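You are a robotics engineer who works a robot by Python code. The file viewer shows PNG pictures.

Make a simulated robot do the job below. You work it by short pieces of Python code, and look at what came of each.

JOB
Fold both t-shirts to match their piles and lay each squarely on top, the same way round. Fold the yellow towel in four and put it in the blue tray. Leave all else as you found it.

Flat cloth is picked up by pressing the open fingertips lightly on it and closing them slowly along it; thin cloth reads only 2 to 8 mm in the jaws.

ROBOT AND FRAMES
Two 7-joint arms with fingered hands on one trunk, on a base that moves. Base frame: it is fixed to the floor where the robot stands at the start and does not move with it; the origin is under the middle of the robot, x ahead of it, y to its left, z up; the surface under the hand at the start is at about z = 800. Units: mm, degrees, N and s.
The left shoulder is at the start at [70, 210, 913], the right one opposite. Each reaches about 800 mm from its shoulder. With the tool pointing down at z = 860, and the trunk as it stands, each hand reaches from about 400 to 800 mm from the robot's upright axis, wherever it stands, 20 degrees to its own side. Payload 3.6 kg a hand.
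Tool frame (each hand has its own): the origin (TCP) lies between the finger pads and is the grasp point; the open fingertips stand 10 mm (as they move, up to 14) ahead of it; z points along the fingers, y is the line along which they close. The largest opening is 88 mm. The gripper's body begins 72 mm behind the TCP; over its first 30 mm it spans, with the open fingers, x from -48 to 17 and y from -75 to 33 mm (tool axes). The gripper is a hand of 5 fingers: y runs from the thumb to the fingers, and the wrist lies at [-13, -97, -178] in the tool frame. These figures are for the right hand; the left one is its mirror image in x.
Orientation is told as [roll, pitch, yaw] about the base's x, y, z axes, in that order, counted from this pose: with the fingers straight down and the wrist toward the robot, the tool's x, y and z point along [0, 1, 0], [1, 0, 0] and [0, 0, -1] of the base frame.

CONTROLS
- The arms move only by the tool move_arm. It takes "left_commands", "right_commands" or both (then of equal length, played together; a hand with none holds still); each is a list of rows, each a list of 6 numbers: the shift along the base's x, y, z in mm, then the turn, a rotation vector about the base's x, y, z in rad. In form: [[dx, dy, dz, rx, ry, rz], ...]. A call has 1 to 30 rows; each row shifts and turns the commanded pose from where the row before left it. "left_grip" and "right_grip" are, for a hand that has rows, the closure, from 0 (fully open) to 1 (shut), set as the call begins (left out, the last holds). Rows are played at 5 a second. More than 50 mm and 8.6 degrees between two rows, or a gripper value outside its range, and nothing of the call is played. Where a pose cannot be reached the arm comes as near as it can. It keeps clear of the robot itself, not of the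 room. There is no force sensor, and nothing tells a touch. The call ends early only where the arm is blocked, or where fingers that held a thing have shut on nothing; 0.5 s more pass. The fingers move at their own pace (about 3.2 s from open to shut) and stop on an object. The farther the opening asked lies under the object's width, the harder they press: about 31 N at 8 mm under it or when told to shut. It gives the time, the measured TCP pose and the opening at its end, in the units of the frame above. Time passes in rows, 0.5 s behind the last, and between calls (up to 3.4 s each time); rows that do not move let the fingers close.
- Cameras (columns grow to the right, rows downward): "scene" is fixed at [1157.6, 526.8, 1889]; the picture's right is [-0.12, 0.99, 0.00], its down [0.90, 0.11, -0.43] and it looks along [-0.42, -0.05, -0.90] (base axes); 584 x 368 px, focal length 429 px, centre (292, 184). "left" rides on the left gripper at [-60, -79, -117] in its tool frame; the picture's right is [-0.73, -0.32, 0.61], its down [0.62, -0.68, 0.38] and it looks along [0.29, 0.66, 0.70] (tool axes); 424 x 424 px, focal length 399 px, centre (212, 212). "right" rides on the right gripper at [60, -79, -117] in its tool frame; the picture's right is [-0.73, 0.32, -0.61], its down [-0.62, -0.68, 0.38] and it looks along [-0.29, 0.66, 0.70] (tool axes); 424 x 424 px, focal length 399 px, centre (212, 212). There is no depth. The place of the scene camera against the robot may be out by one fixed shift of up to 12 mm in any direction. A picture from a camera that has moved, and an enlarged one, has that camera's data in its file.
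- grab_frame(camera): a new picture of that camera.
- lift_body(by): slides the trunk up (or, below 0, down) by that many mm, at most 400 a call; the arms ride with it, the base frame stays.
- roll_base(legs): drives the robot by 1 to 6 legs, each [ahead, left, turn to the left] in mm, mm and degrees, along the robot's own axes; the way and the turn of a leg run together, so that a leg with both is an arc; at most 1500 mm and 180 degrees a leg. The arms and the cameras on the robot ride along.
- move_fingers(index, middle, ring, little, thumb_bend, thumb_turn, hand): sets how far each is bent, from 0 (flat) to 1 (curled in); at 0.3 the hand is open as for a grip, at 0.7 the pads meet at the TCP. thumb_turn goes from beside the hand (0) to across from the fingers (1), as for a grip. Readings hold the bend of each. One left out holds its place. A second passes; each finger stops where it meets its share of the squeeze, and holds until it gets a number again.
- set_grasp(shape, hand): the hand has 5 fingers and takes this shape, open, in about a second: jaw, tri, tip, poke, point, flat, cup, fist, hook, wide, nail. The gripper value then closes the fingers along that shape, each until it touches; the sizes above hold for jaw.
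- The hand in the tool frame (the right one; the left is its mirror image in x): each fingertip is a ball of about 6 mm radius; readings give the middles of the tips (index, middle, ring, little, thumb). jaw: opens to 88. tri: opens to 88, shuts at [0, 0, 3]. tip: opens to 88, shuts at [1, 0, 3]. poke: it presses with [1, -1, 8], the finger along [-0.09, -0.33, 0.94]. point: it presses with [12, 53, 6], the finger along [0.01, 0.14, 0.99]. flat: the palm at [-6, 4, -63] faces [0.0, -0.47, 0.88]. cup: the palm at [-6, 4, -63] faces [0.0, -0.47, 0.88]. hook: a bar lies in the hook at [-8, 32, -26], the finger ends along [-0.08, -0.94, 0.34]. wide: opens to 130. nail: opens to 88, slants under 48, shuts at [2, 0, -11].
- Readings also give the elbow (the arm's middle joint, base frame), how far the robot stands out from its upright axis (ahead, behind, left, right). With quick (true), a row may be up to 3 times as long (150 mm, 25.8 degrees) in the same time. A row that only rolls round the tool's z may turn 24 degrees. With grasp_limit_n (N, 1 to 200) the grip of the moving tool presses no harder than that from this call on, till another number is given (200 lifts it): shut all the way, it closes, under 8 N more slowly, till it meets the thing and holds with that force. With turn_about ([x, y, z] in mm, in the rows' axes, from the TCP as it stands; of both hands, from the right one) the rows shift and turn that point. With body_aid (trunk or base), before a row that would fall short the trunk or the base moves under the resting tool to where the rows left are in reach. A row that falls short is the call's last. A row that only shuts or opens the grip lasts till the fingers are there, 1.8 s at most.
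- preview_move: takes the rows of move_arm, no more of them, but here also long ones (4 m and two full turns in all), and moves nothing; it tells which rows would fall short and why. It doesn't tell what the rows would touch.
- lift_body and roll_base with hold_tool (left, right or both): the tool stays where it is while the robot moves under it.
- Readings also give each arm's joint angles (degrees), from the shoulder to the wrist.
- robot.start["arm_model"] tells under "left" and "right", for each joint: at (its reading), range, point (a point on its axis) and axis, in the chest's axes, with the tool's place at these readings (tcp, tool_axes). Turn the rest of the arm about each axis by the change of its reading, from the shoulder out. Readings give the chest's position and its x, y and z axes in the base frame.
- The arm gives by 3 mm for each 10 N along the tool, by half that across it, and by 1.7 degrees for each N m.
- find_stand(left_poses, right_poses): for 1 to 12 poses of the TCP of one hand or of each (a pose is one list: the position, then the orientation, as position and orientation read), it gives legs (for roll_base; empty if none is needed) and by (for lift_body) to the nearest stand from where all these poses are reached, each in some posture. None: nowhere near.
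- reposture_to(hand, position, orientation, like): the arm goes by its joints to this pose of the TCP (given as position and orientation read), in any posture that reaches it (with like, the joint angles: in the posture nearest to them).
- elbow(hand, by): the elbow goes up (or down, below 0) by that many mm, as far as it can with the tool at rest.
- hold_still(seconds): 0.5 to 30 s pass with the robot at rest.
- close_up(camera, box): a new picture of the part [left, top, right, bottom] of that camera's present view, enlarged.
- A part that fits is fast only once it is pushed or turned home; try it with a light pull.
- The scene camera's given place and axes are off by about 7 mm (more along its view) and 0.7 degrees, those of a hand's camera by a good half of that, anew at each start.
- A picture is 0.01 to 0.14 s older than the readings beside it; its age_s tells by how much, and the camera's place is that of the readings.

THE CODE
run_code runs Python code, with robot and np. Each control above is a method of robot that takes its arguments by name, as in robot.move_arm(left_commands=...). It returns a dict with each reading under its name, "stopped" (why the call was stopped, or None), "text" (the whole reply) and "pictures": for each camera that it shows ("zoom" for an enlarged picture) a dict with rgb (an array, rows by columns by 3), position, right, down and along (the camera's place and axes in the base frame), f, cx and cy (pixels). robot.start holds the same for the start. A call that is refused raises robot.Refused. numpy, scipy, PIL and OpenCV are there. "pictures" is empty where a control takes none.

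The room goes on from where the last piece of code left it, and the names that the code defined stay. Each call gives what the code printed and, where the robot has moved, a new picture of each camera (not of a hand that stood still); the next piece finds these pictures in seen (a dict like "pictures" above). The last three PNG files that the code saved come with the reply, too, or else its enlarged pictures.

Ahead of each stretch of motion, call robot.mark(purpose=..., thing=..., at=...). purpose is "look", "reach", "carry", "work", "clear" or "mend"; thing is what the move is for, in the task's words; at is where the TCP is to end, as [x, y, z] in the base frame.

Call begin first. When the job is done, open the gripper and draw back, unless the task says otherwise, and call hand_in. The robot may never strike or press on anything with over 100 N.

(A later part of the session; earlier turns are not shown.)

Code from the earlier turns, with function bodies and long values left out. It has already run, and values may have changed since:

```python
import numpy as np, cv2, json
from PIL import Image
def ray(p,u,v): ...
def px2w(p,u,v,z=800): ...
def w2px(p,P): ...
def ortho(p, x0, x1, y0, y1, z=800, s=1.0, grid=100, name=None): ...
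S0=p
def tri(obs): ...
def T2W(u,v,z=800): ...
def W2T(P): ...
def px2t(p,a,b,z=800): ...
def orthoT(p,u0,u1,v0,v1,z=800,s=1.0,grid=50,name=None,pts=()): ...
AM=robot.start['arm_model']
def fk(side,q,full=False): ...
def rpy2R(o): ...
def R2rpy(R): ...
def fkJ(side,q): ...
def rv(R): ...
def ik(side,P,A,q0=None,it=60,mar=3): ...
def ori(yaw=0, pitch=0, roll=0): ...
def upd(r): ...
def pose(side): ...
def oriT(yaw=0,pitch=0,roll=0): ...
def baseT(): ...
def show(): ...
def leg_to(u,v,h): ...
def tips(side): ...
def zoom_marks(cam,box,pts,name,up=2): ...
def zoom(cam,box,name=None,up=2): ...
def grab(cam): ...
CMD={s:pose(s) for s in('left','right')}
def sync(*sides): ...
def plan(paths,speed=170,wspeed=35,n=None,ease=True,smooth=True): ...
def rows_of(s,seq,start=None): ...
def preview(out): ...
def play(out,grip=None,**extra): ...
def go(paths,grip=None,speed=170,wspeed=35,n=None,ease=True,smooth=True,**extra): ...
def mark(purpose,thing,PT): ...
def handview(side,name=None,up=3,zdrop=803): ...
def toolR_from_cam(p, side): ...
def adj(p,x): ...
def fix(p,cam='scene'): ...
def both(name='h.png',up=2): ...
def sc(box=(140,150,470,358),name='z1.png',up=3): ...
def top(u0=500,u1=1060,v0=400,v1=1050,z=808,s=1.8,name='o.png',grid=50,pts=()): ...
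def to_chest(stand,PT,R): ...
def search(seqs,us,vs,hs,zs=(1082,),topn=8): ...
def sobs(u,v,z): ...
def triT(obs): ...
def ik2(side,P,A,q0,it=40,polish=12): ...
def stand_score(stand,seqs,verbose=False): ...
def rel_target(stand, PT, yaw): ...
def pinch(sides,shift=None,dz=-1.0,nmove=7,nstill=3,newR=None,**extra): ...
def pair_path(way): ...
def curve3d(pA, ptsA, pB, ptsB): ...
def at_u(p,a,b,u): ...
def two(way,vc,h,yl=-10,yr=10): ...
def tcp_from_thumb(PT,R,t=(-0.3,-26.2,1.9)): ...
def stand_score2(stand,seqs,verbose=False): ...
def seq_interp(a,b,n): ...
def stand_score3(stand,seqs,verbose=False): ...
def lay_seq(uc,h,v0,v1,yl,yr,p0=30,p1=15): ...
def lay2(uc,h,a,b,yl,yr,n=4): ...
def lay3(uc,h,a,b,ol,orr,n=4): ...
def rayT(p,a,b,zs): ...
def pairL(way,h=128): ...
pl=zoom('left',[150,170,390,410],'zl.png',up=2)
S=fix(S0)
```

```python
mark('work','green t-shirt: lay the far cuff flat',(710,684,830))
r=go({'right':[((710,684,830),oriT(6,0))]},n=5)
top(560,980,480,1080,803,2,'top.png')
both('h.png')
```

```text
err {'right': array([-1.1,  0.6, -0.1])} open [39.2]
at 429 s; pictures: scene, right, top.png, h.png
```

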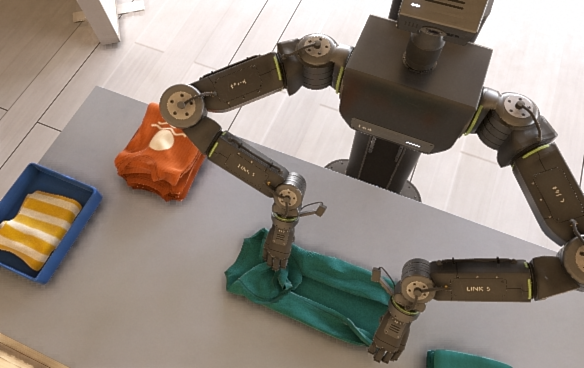

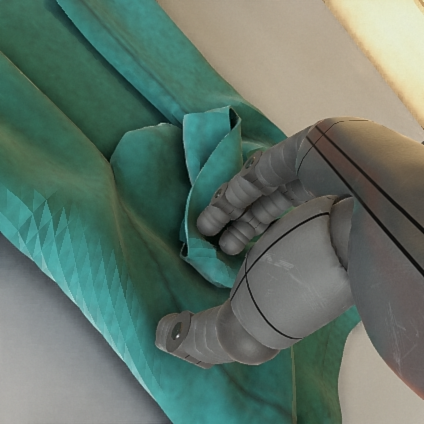

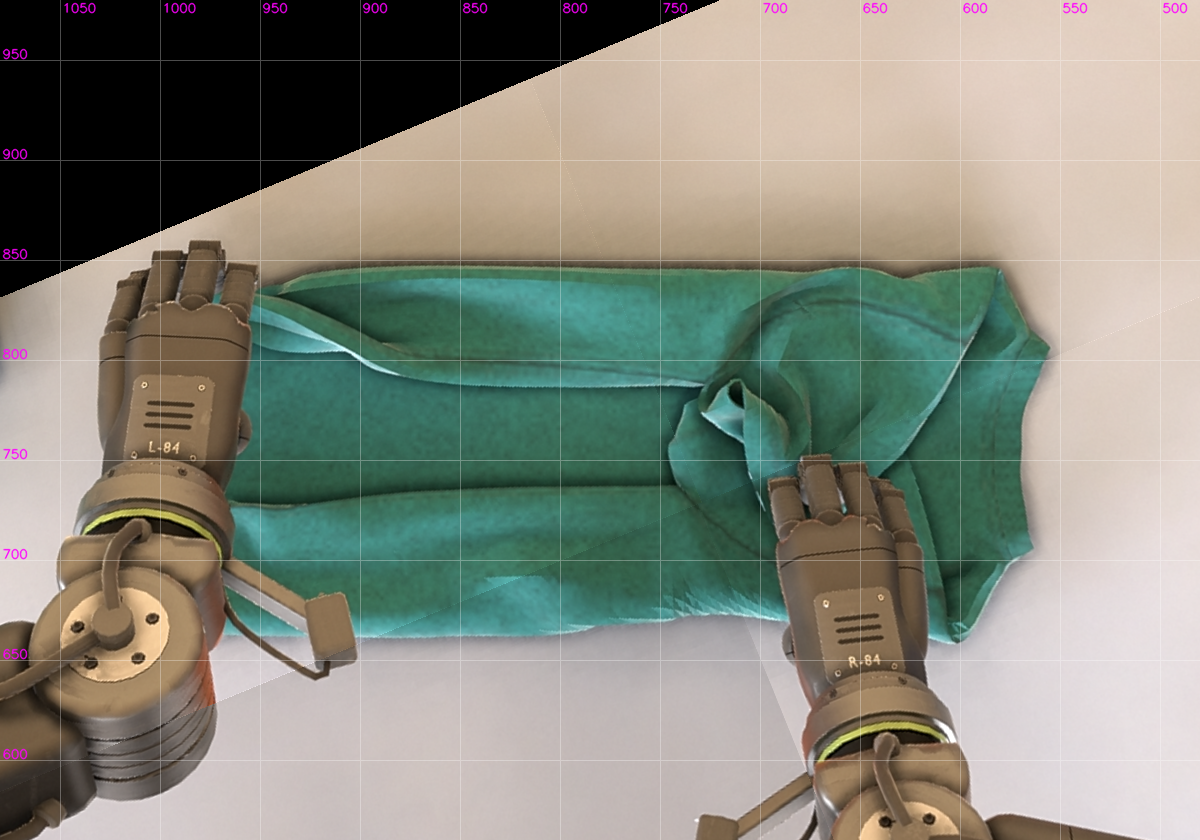

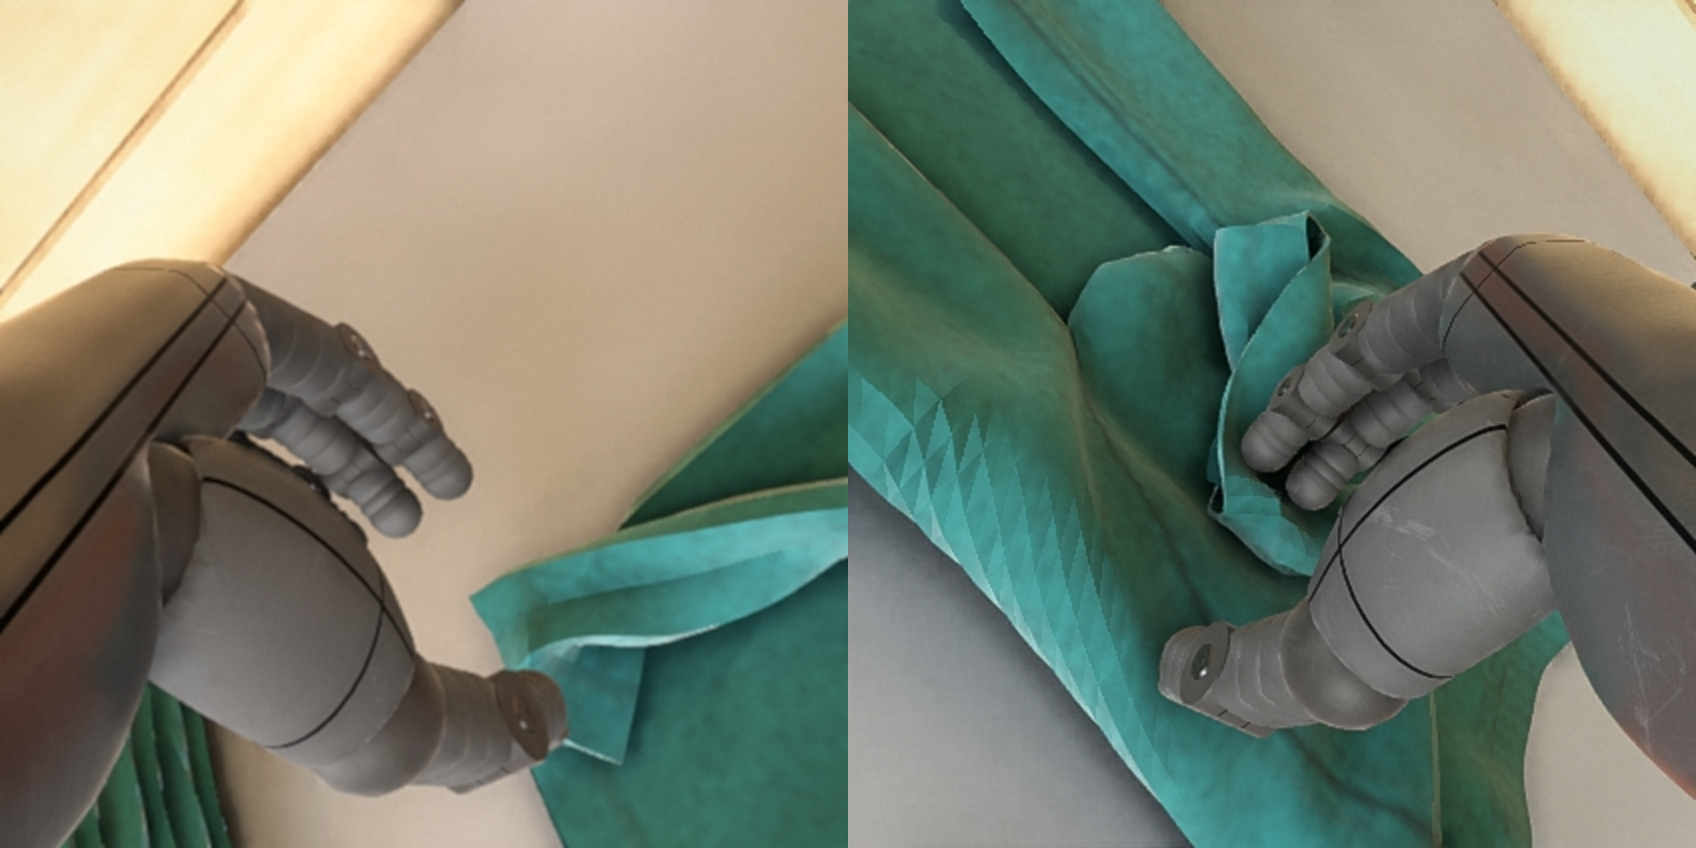

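```python
mark('work','green t-shirt: lay the far cuff flat',(695,706,830))
r=go({'right':[((699,692,829),oriT(2,0)),((695,708,830),oriT(-4,0))]},n=5)
top(560,980,480,1080,803,2,'top.png')
both('h.png')
```

```text
err {'right': array([-0.8,  0.9, -0.2])} open [39.2]
at 431 s; pictures: scene, right, top.png, h.png
```

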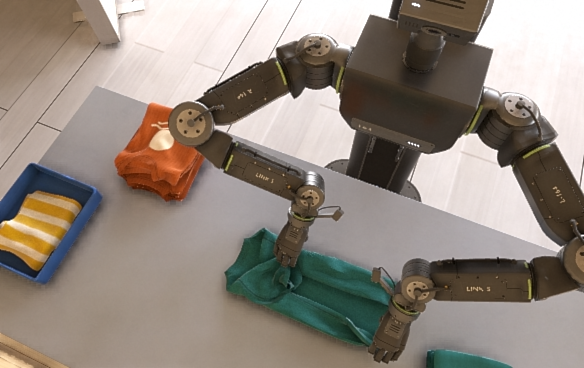

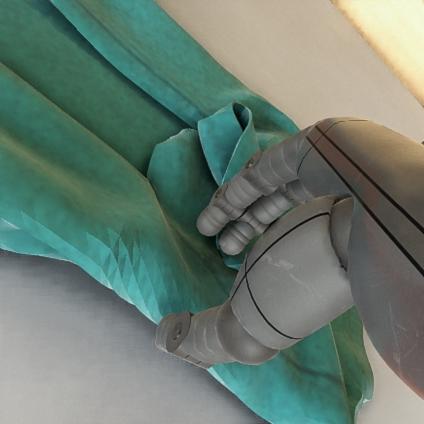

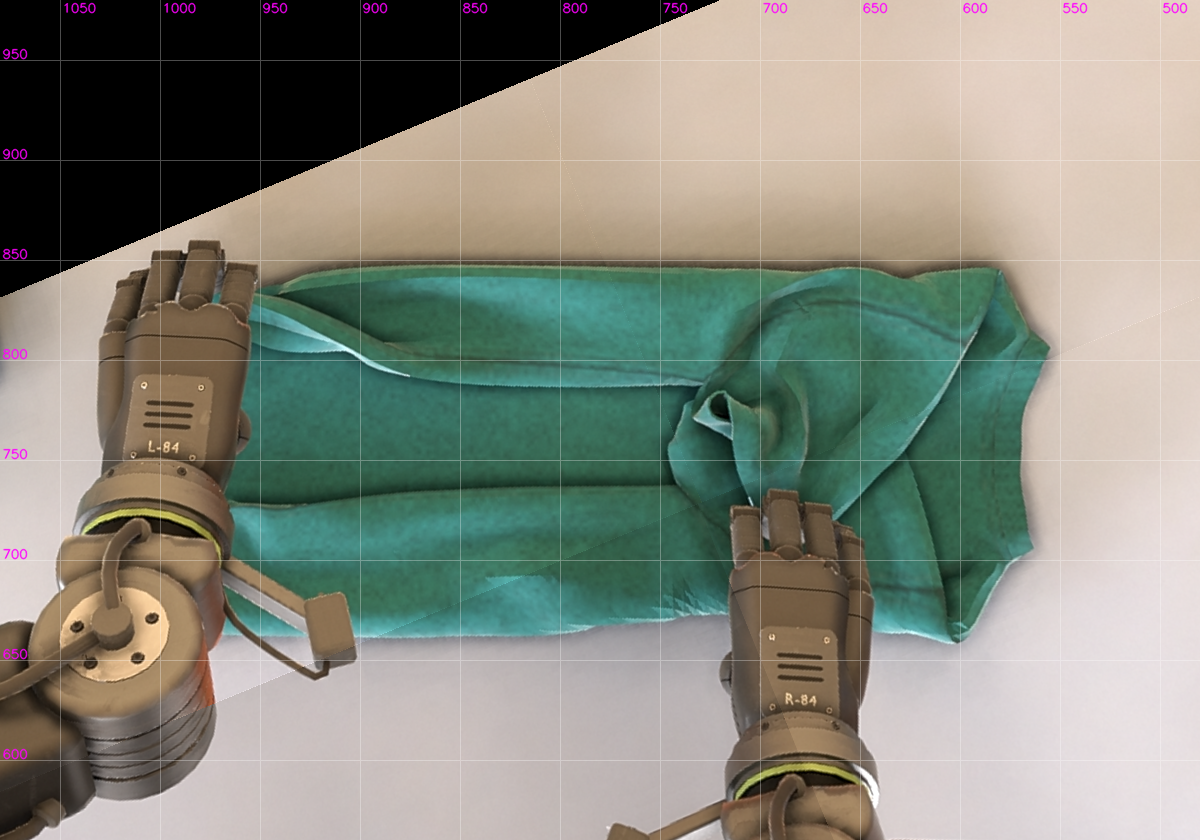

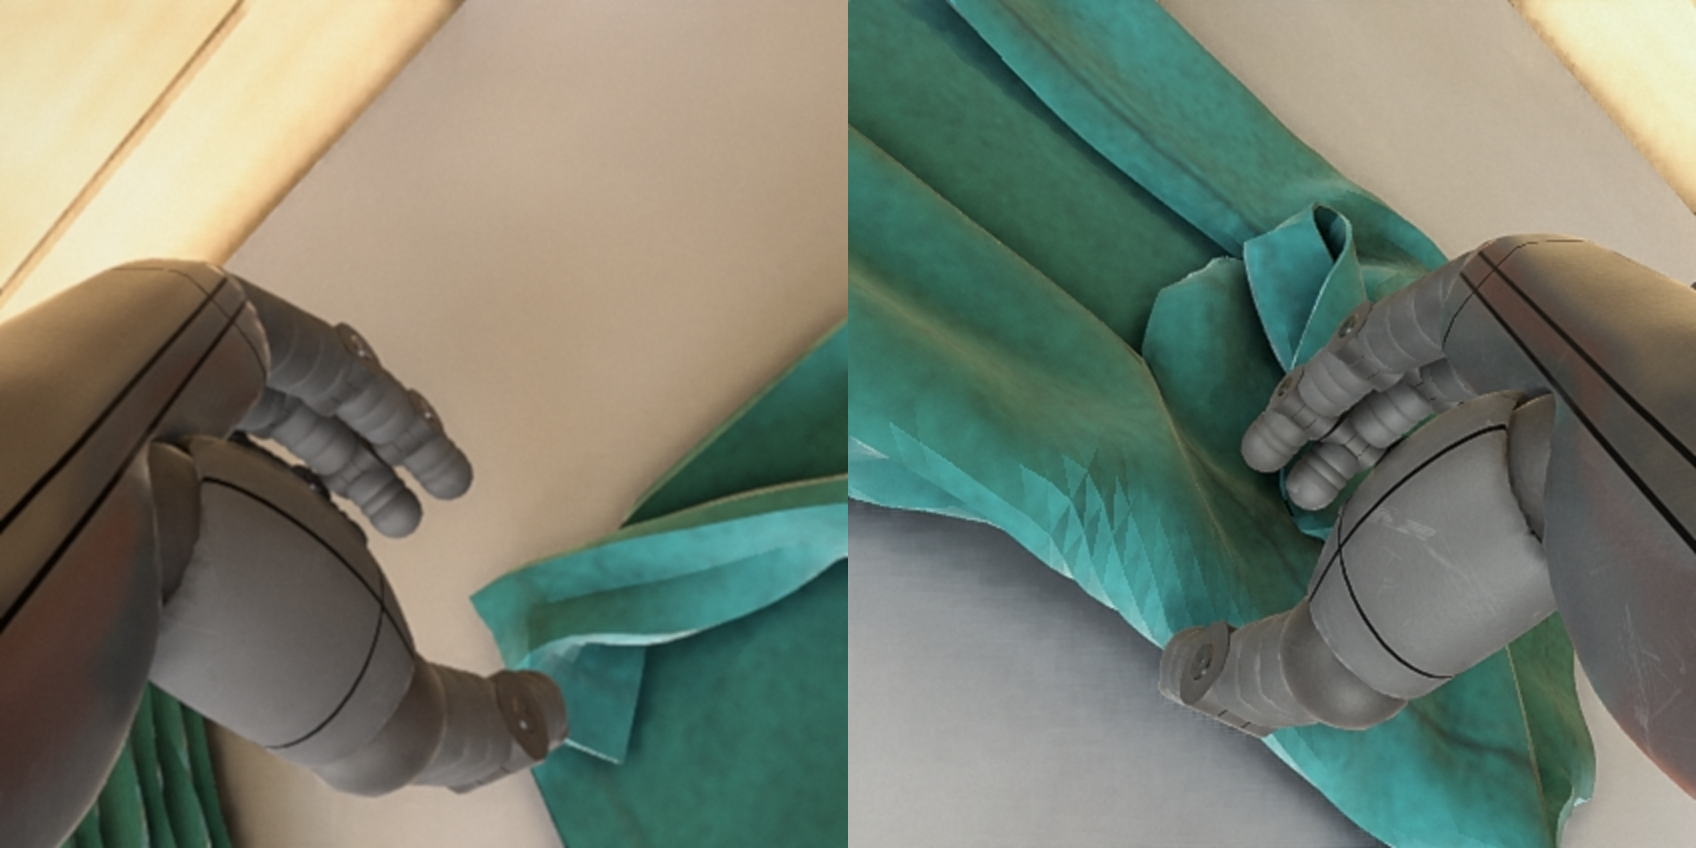

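```python
pL=grab('left'); pR=grab('right')
# peak of arch: earlier zoom pl (132,345)/2 and now (470,598)/2
print(pl['rgb'].shape, pL['rgb'].shape)
print('peak',triT([(pl,132/2,345/2),(pL,470/2,598/2)]))
for nm,a,b in [('corner',622,765),('edge',645,652),('hemL',535,775),('hemL2',557,845),('fold',620,527),('fold2',845,322),('ridge',845,480),('ridge mid',640,522),('lip',590,638),('lip2',760,615)]:
    print(nm,[np.round(px2t(pL,a/2,b/2,z)[:2]).tolist() for z in (803,815,830,840)])
ps=zoom('scene',[240,245,320,315],'zs.png',up=2)
pr=zoom('right',[140,70,320,250],'zr.png',up=2)
print(ps['rgb'].shape,pr['rgb'].shape)
```

```text
(424, 424, 3) (424, 424, 3)
peak (array([848.4, 980.6, 815.1]), array([1.6, 1.6]))
corner [[796.0, 968.0], [792.0, 964.0], [786.0, 958.0], [782.0, 955.0]]
edge [[814.0, 950.0], [808.0, 947.0], [801.0, 943.0], [796.0, 940.0]]
hemL [[806.0, 989.0], [801.0, 983.0], [794.0, 976.0], [790.0, 971.0]]
hemL2 [[790.0, 991.0], [786.0, 985.0], [781.0, 978.0], [778.0, 973.0]]
fold [[845.0, 937.0], [837.0, 935.0], [827.0, 932.0], [821.0, 930.0]]
fold2 [[850.0, 864.0], [842.0, 866.0], [831.0, 870.0], [825.0, 872.0]]
ridge [[818.0, 890.0], [812.0, 891.0], [804.0, 892.0], [799.0, 893.0]]
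ridge mid [[842.0, 932.0], [835.0, 931.0], [825.0, 928.0], [819.0, 927.0]]
lip [[826.0, 960.0], [819.0, 956.0], [811.0, 951.0], [806.0, 948.0]]
lip2 [[805.0, 923.0], [800.0, 922.0], [794.0, 920.0], [789.0, 919.0]]
(368, 584, 3) (424, 424, 3)
at 431 s; pictures: zs.png, zr.png
```

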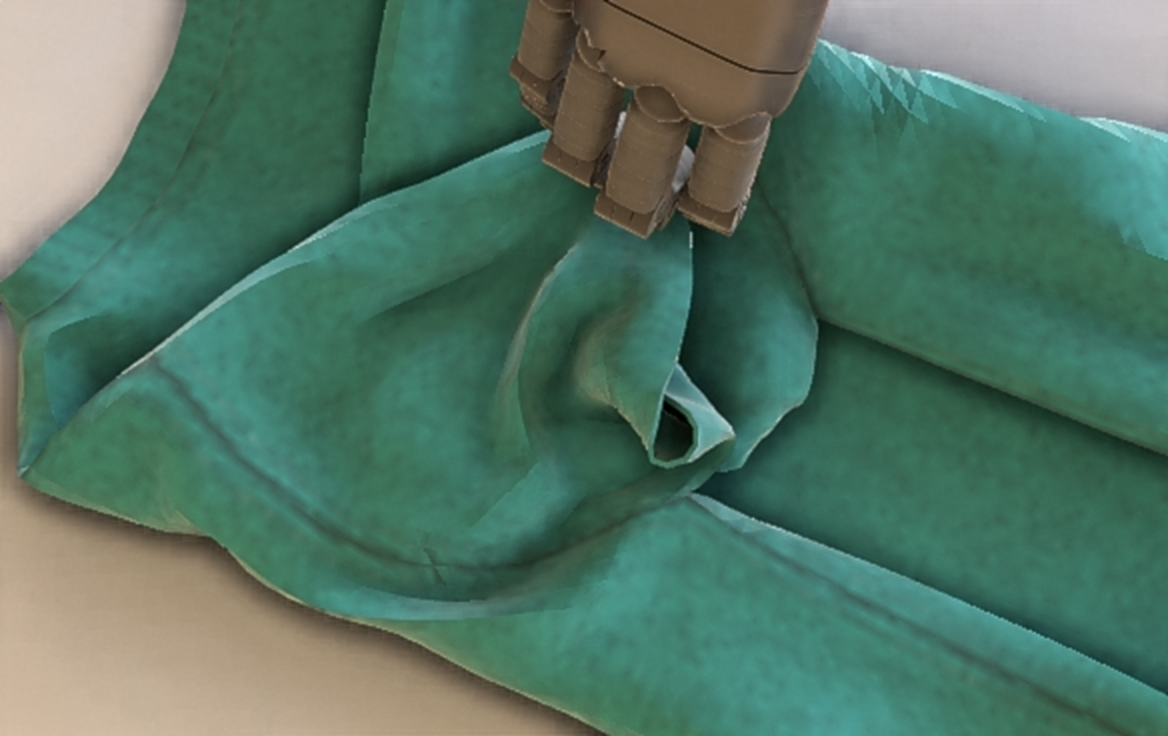

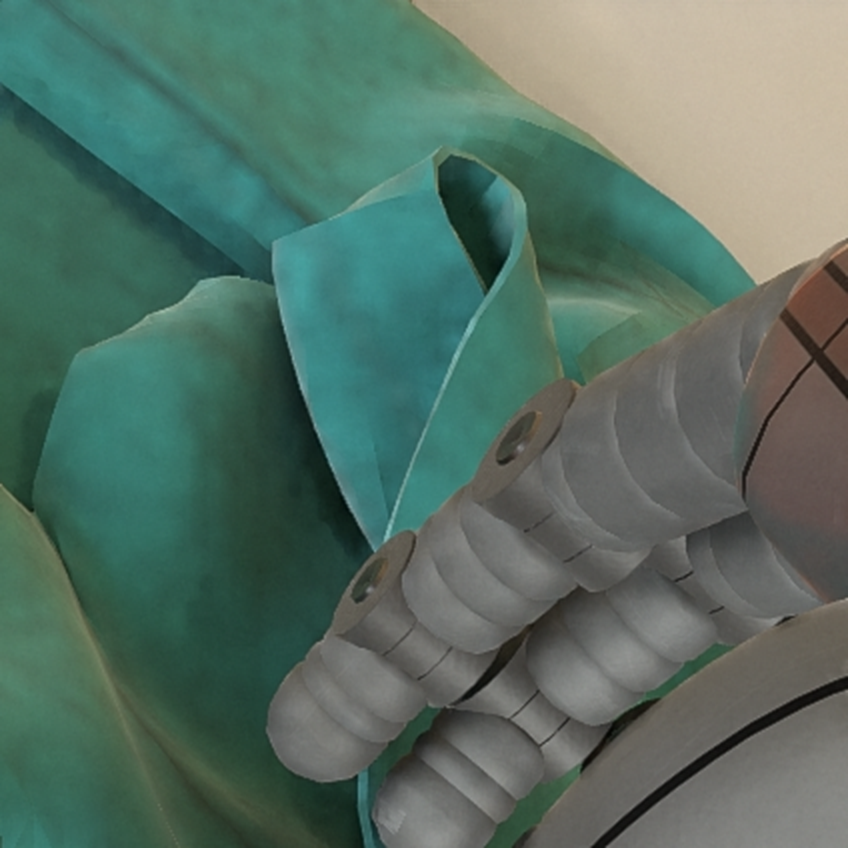

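```python
print('top',triT([(ps,688/2,460/2),(pr,443/2,150/2)]))
print('top2',triT([(ps,653/2,455/2),(pr,520/2,195/2)]))
print('side',triT([(ps,733/2,437/2),(pr,273/2,243/2)]))
print('cross',triT([(ps,680/2,362/2),(pr,383/2,548/2)]))
print('near sl',triT([(ps,805/2,403/2),(pr,77/2,352/2)]), triT([(ps,818/2,318/2),(pr,35/2,510/2)]))
print(W2T(tips('right')).round())
```

```text
top (array([786.9, 727.9, 836.6]), array([0.5, 0.5]))
top2 (array([788.9, 719. , 837.7]), array([1.6, 1.6]))
side (array([775.2, 735. , 821.1]), array([0.2, 0.2]))
cross (array([760. , 710.5, 811.1]), array([5.3, 5.3]))
near sl (array([758.2, 745.6, 806.3]), array([0.8, 0.8])) (array([737.9, 741. , 805.3]), array([0.7, 0.7]))
[[720. 712. 827.]
 [719. 698. 826.]
 [719. 685. 830.]
 [719. 671. 840.]
 [668. 710. 827.]]
at 431 s; pictures: none, as the robot has not moved
```

```python
mark('work','green t-shirt: lay the underarm corner flat',(730,738,826))
out=plan({'right':[((700,712,858),oriT(-4,0)),((745,720,868),oriT(-4,-2)),((783,727,852),oriT(-4,-3)),((783,729,831),oriT(-4,-4)),((755,734,826),oriT(-4,-4)),((730,739,825),oriT(-4,-4))]},speed=100)
t=preview(out)['text']
if 'every row is in reach' in t:
    r=play(out)
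top(560,980,480,1080,803,2,'top.png')
both('h.png')
```

```text
every row is in reach
right fingertips at the last pose, as now bent (base frame): [[926.0, 514.0, 820.0], [922.0, 501.0, 820.0], [917.0, 488.0, 823.0], [915.0, 474.0, 833.0], [876.0, 527.0, 823.0]]
err {'right': array([-0.6,  1. , -0.6])} open [39.2]
at 433 s; pictures: scene, right, top.png, h.png
```

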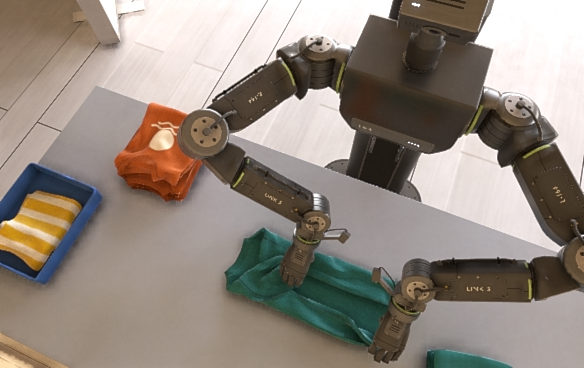

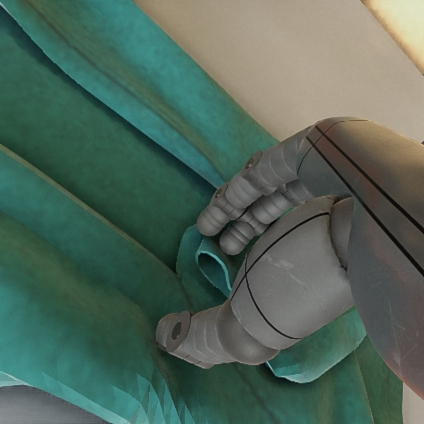

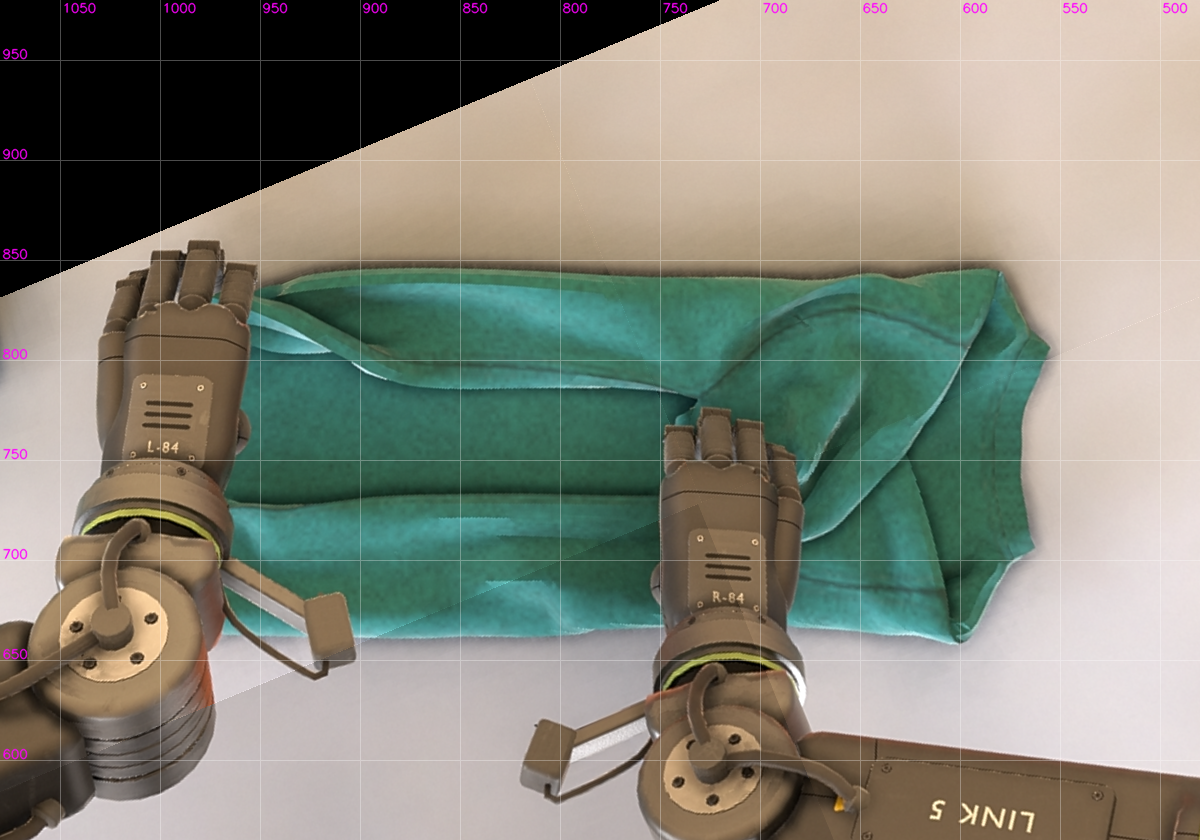

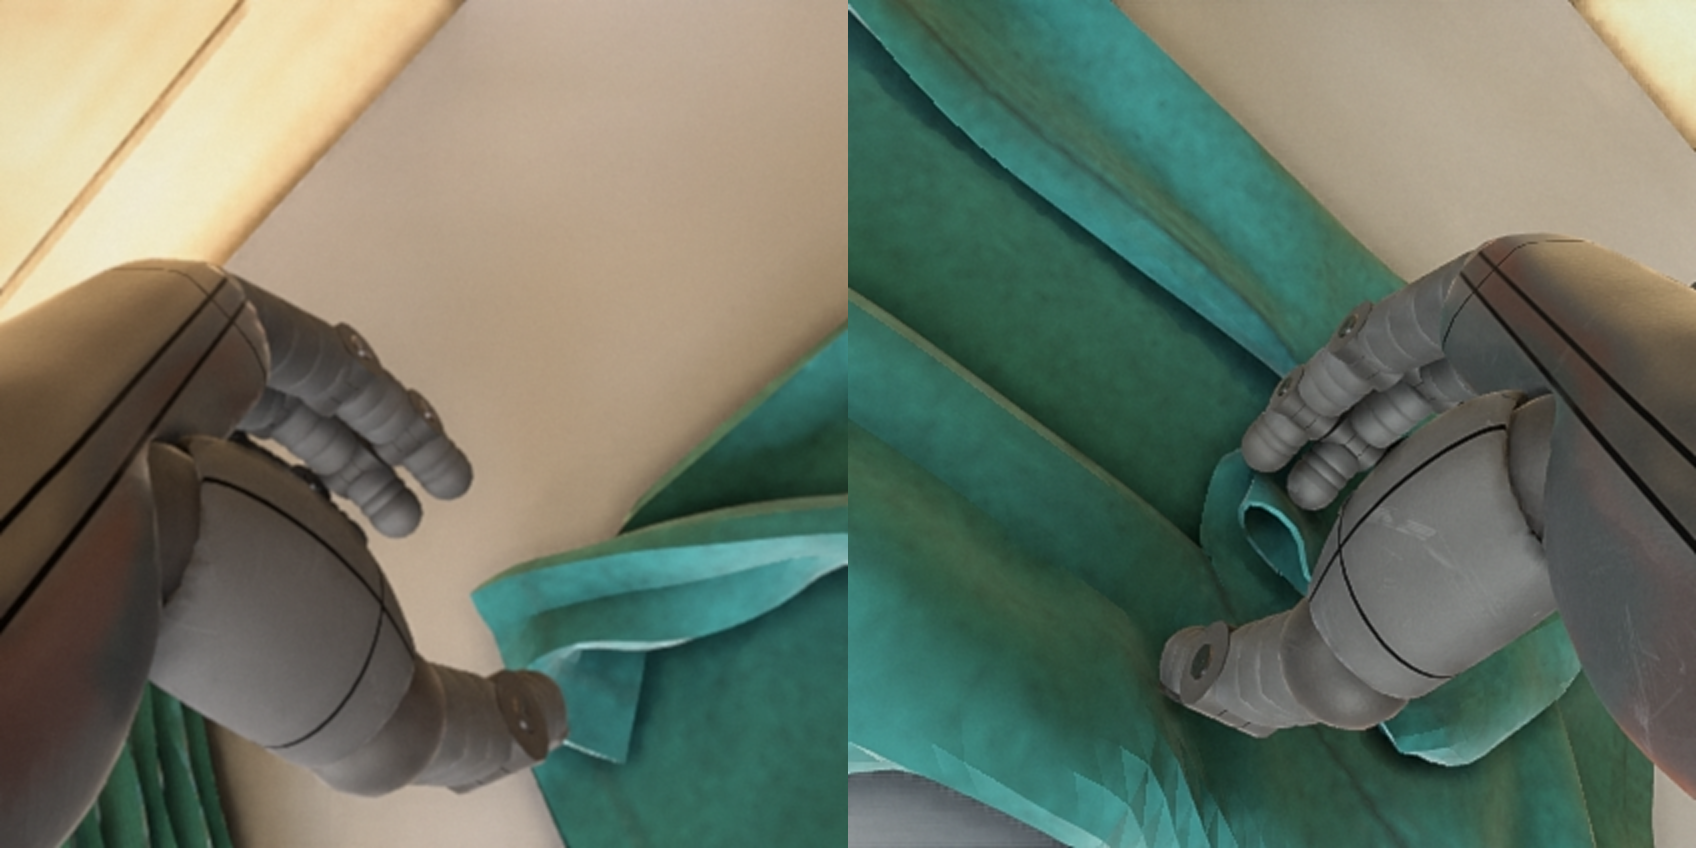

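```python
Rr=oriT(72,1.5); Rl=oriT(-62,1.5)
seqs={'right':[((679,623,860),Rr),((679,623,808),Rr),((683,635,808),Rr),((683,690,905),Rr),((683,780,950),Rr),((683,870,905),Rr),((683,930,840),Rr),((683,985,835),Rr)],
      'left':[((818,599,860),Rl),((818,599,808),Rl),((812,611,808),Rl),((812,675,910),Rl),((812,780,960),Rl),((812,880,910),Rl),((812,950,840),Rl),((812,1000,835),Rl)]}
print(stand_score2((282,828,0,1137),seqs,True))
for st in [(287,747,-3,1137),(287,780,-3,1137),(287,780,0,1137),(282,800,-5,1137),(282,828,-8,1137),(300,747,-3,1137)]:
    print(st,stand_score2(st,seqs))
```

```text
right [679 623 860] [  93.   74. -115.  123.  101.  -37.  -35.] 21
right [679 623 808] [ 65.  73. -92. 119.  94. -37. -37.] 25
right [683 635 808] [ 61.  71. -87. 119.  90. -39. -34.] 25
right [683 690 905] [ 87.  66. -99. 128.  91. -44. -14.] 16
right [683 780 950] [ 100.   49. -104.  128.   86.  -43.    8.] 16
right [683 870 905] [  91.   31. -103.  120.   69.  -43.   26.] 24
right [683 930 840] [  80.   19. -102.  109.   57.  -44.   30.] 34
right [683 985 835] [  78.    9. -101.  100.   57.  -45.   31.] 24
left [818 599 860] [ 78. -11. -92.  55.  76. -45.   7.] 4
left [818 599 808] [ 72. -14. -94.  48.  75. -40.   3.] 1
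left [812 611 808] [ 71. -10. -92.  55.  70. -42.   6.] 5
left [812 675 910] [ 89.   5. -98.  78.  81. -44.  15.] 20
left [812 780 960] [ 100.   23. -103.   94.   92.  -42.   10.] 38
left [812 880 910] [  92.   39. -102.  100.   91.  -41.   -2.] 40
left [812 950 840] [ 78.  48. -95.  97.  91. -39. -17.] 42
left [ 812 1000  835] [ 76.  54. -94.  96.  98. -40. -28.] 41
1.2793361141728212
(287, 747, -3, 1137) 5.95321384940269
(287, 780, -3, 1137) 12.187653428982745
(287, 780, 0, 1137) 12.727405054061357
(282, 800, -5, 1137) 13.438234591717567
(282, 828, -8, 1137) 14.673486173115817
(300, 747, -3, 1137) 6.289268956012782
at 433 s; pictures: none, as the robot has not moved
```

```python
print(AM['left']['range'])
appr={'right':[((722,735,862),oriT(0,0)),((695,670,885),oriT(40,1.5)),((679,623,870),Rr),((679,623,838),Rr)],
      'left':[((818,925,895),oriT(-12,3)),((818,740,905),oriT(-42,1.5)),((818,602,872),Rl),((818,599,838),Rl)]}
out=plan(appr,speed=200,wspeed=40)
print(len(out['left']))
t=preview(out)['text']
```

```text
[[-66.0, 170.0], [-23.0, 147.0], [-147.0, 147.0], [2.0, 144.0], [-164.0, 164.0], [-81.0, 81.0], [-172.0, 172.0]]
13
every row is in reach
left fingertips at the last pose, as now bent (base frame): [[949.0, 333.0, 835.0], [964.0, 335.0, 835.0], [977.0, 338.0, 838.0], [989.0, 339.0, 848.0], [943.0, 385.0, 834.0]]
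right fingertips at the last pose, as now bent (base frame): [[830.0, 444.0, 835.0], [842.0, 437.0, 835.0], [854.0, 429.0, 838.0], [865.0, 423.0, 848.0], [806.0, 398.0, 834.0]]
at 433 s; pictures: scene
```

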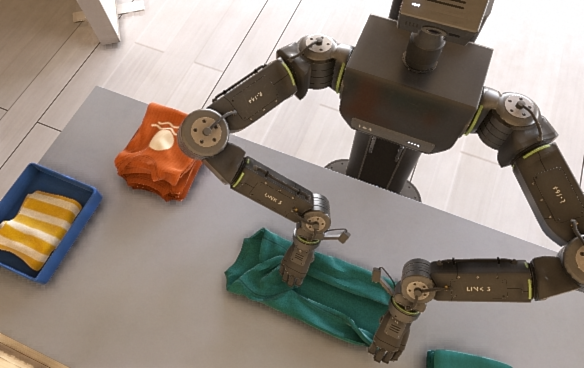

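```python
full={s:[out[s][i] for i in (2,4,6,8,10,12)]+[(T2W(*p),R) for p,R in seqs[s][1:]] for s in out}
t=preview(full)['text']
if 'every row is in reach' in t:
    mark('reach','green t-shirt: both shoulder corners',(679,623,838))
    r=play(out)
    show()
    top(560,980,480,1080,803,2,'top.png')
    a=handview('left',up=2)[1]; b=handview('right',up=2)[1]
    Image.fromarray(np.hstack([a,b])).save('h.png')
```

```text
every row is in reach
left fingertips at the last pose, as now bent (base frame): [[1051.0, 721.0, 832.0], [1066.0, 724.0, 832.0], [1078.0, 726.0, 835.0], [1091.0, 727.0, 845.0], [1045.0, 773.0, 831.0]]
right fingertips at the last pose, as now bent (base frame): [[931.0, 792.0, 832.0], [943.0, 784.0, 832.0], [954.0, 777.0, 835.0], [966.0, 771.0, 845.0], [907.0, 746.0, 831.0]]
err {'right': array([-1.1,  0.9,  0. ]), 'left': array([ 0.4,  0.1, -0.2])} open [39.2, 40.0]
left T [818.4 599.1 837.8] rpyT [ -0.1  -1.6 -62.1] open 40.0 q [76, -12, -94, 53, 76, -42, 6]
right T [677.9 623.9 838. ] rpyT [ 0.1 -1.4 71.9] open 39.2 q [96, 72, -122, 122, 100, -32, -36]
base [282.1 828.4  -0.1] chest z 1138.0 t 437.4
at 437 s; pictures: scene, right, left, top.png, h.png
```

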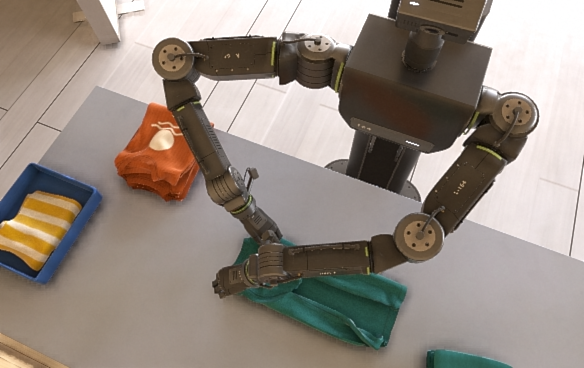

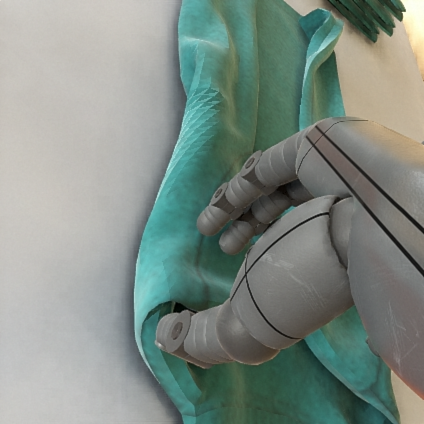

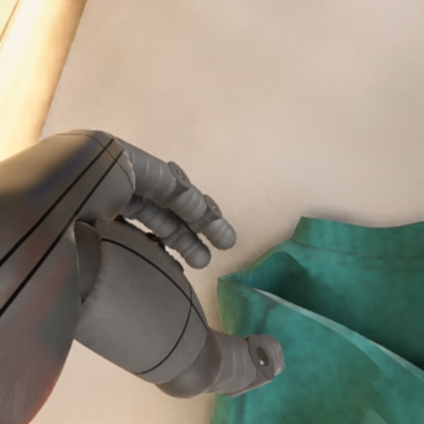

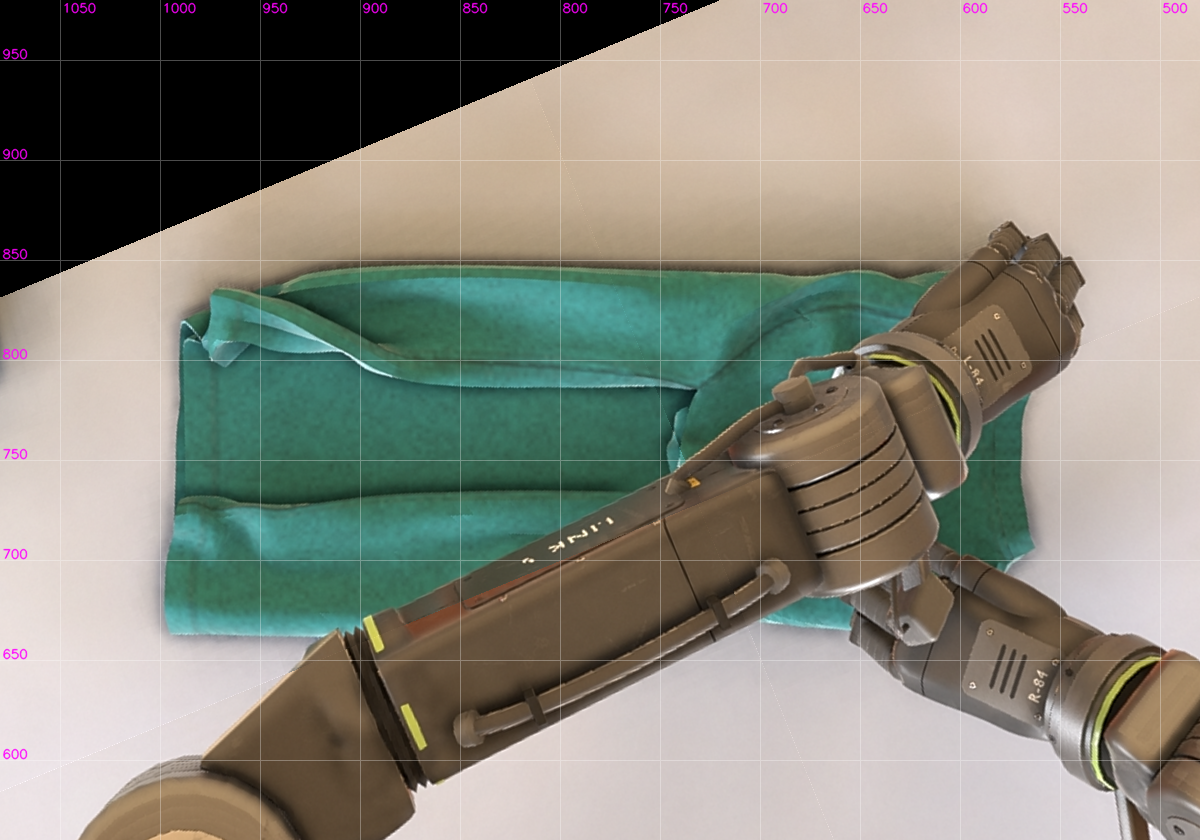

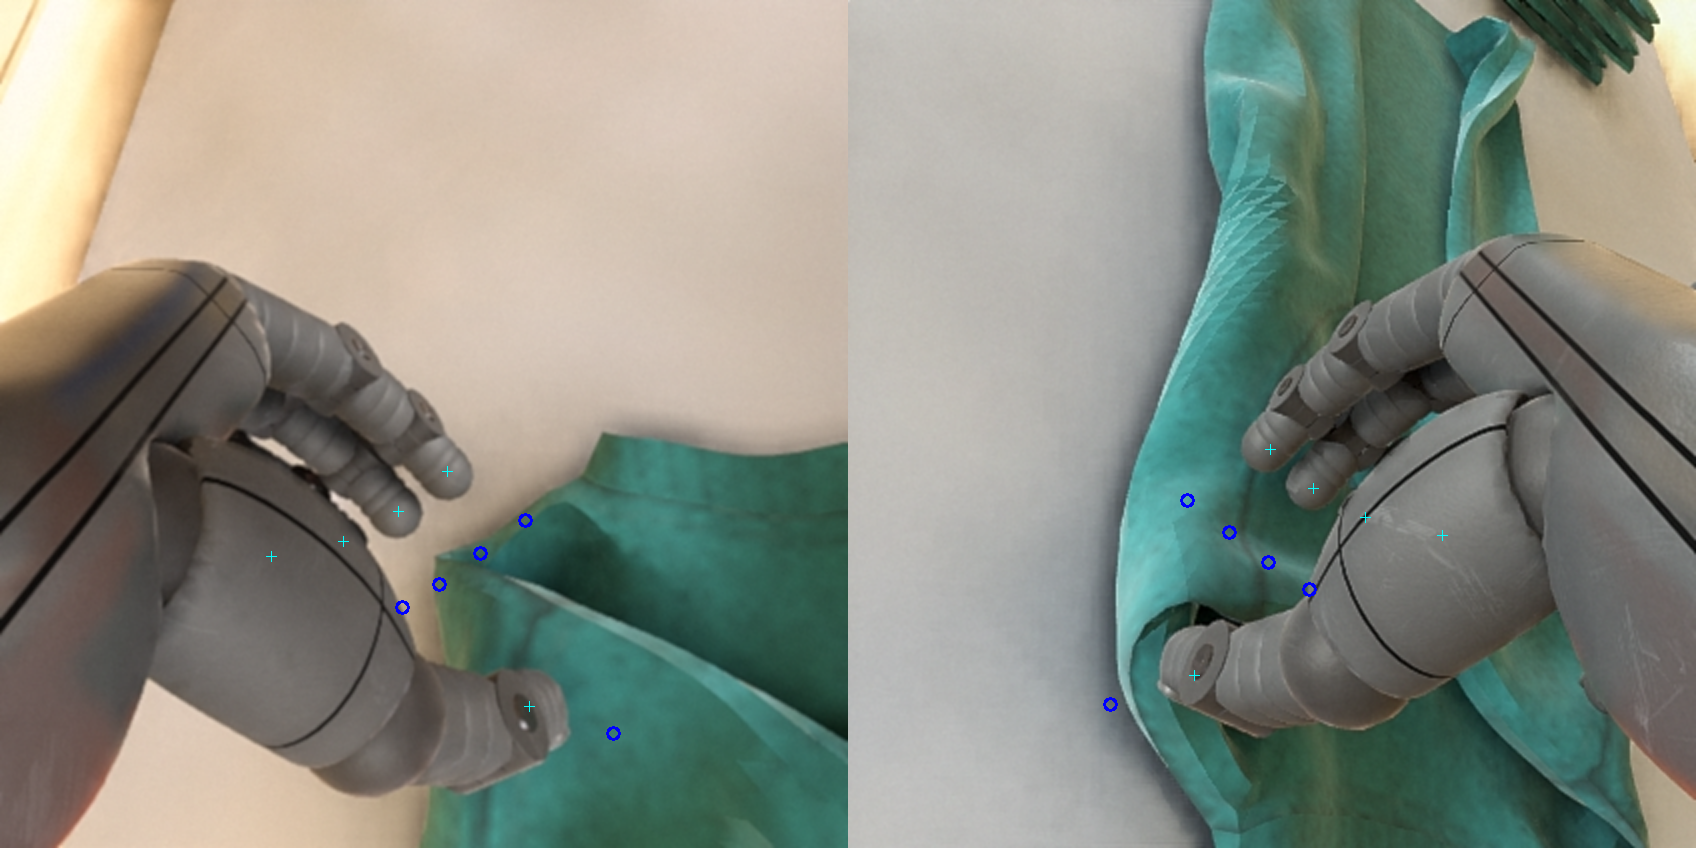

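```python
mark('reach','green t-shirt: both shoulder corners',(686,620,808.5))
r=go({'right':[((686,620,826),Rr),((686,620,808.5),Rr)],'left':[((816,602,826),Rl),((816,602,808.5),Rl)]},n=5)
show()
a=handview('left',up=2)[1]; b=handview('right',up=2)[1]
Image.fromarray(np.hstack([a,b])).save('h.png')
```

```text
err {'right': array([-0.9,  1.4,  3.4]), 'left': array([-0.4,  0.7,  3.7])} open [39.2, 40.2]
left T [815.6 602.7 812.2] rpyT [ -0.1  -1.4 -62.1] open 40.2 q [72, -12, -92, 50, 73, -42, 4]
right T [685.1 621.4 811.9] rpyT [-0.1 -1.8 71.9] open 39.2 q [91, 70, -121, 118, 102, -29, -41]
base [282.1 828.4  -0.1] chest z 1137.1 t 438.8
at 439 s; pictures: scene, right, left, h.png
```

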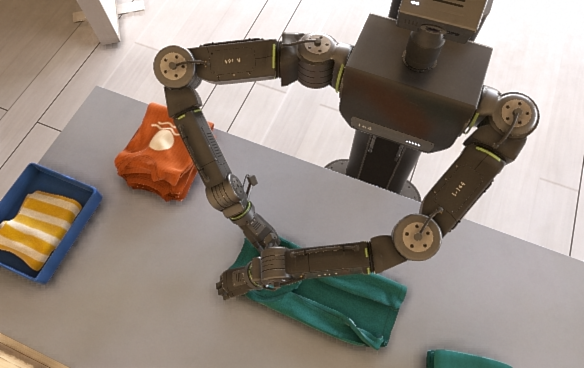

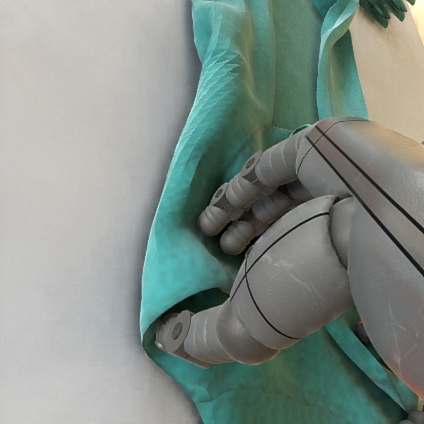

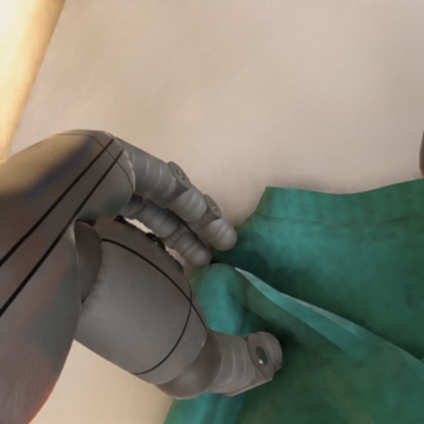

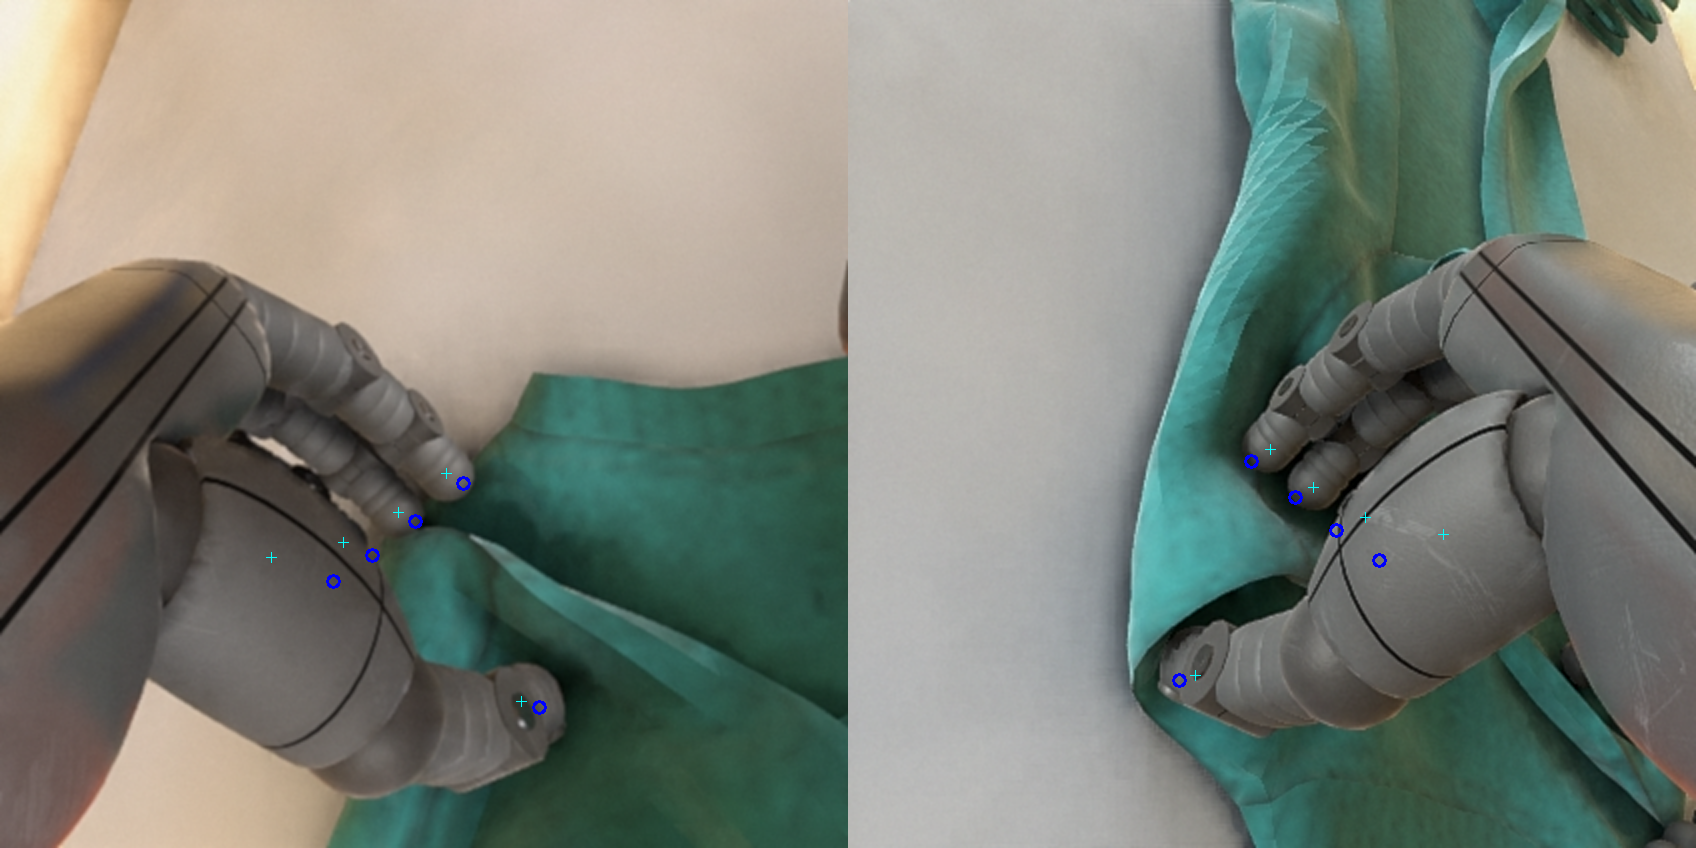

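```python
mark('work','green t-shirt: pinch both shoulders',(690,632,807.5))
r=pinch(['left','right'],{'left':-12,'right':12},dz=-1,nmove=7,nstill=3,grasp_limit_n=26)
print(W2T(CMD['left'][0]),W2T(CMD['right'][0]))
mark('work','green t-shirt: fold in half',(690,655,860))
r=go({'right':[((690,640,835),Rr),((689,655,860),Rr)],'left':[((811,620,835),Rl),((812,634,860),Rl)]},speed=90)
top(560,980,480,1080,803,2,'top.png')
both('h.png')
```

```text
err {'left': array([-0.5,  0.7,  4.4]), 'right': array([-1.1,  1.1,  4.4])} open [0.0, 3.4]
[810.36634125 612.59537111 807.5       ] [689.70820393 631.4126782  807.5       ]
err {'right': array([-1. , -0. ,  0.3]), 'left': array([ 0.1,  0.1, -0.1])} open [2.8, 0.0]
at 443 s; pictures: scene, right, left, top.png, h.png
```

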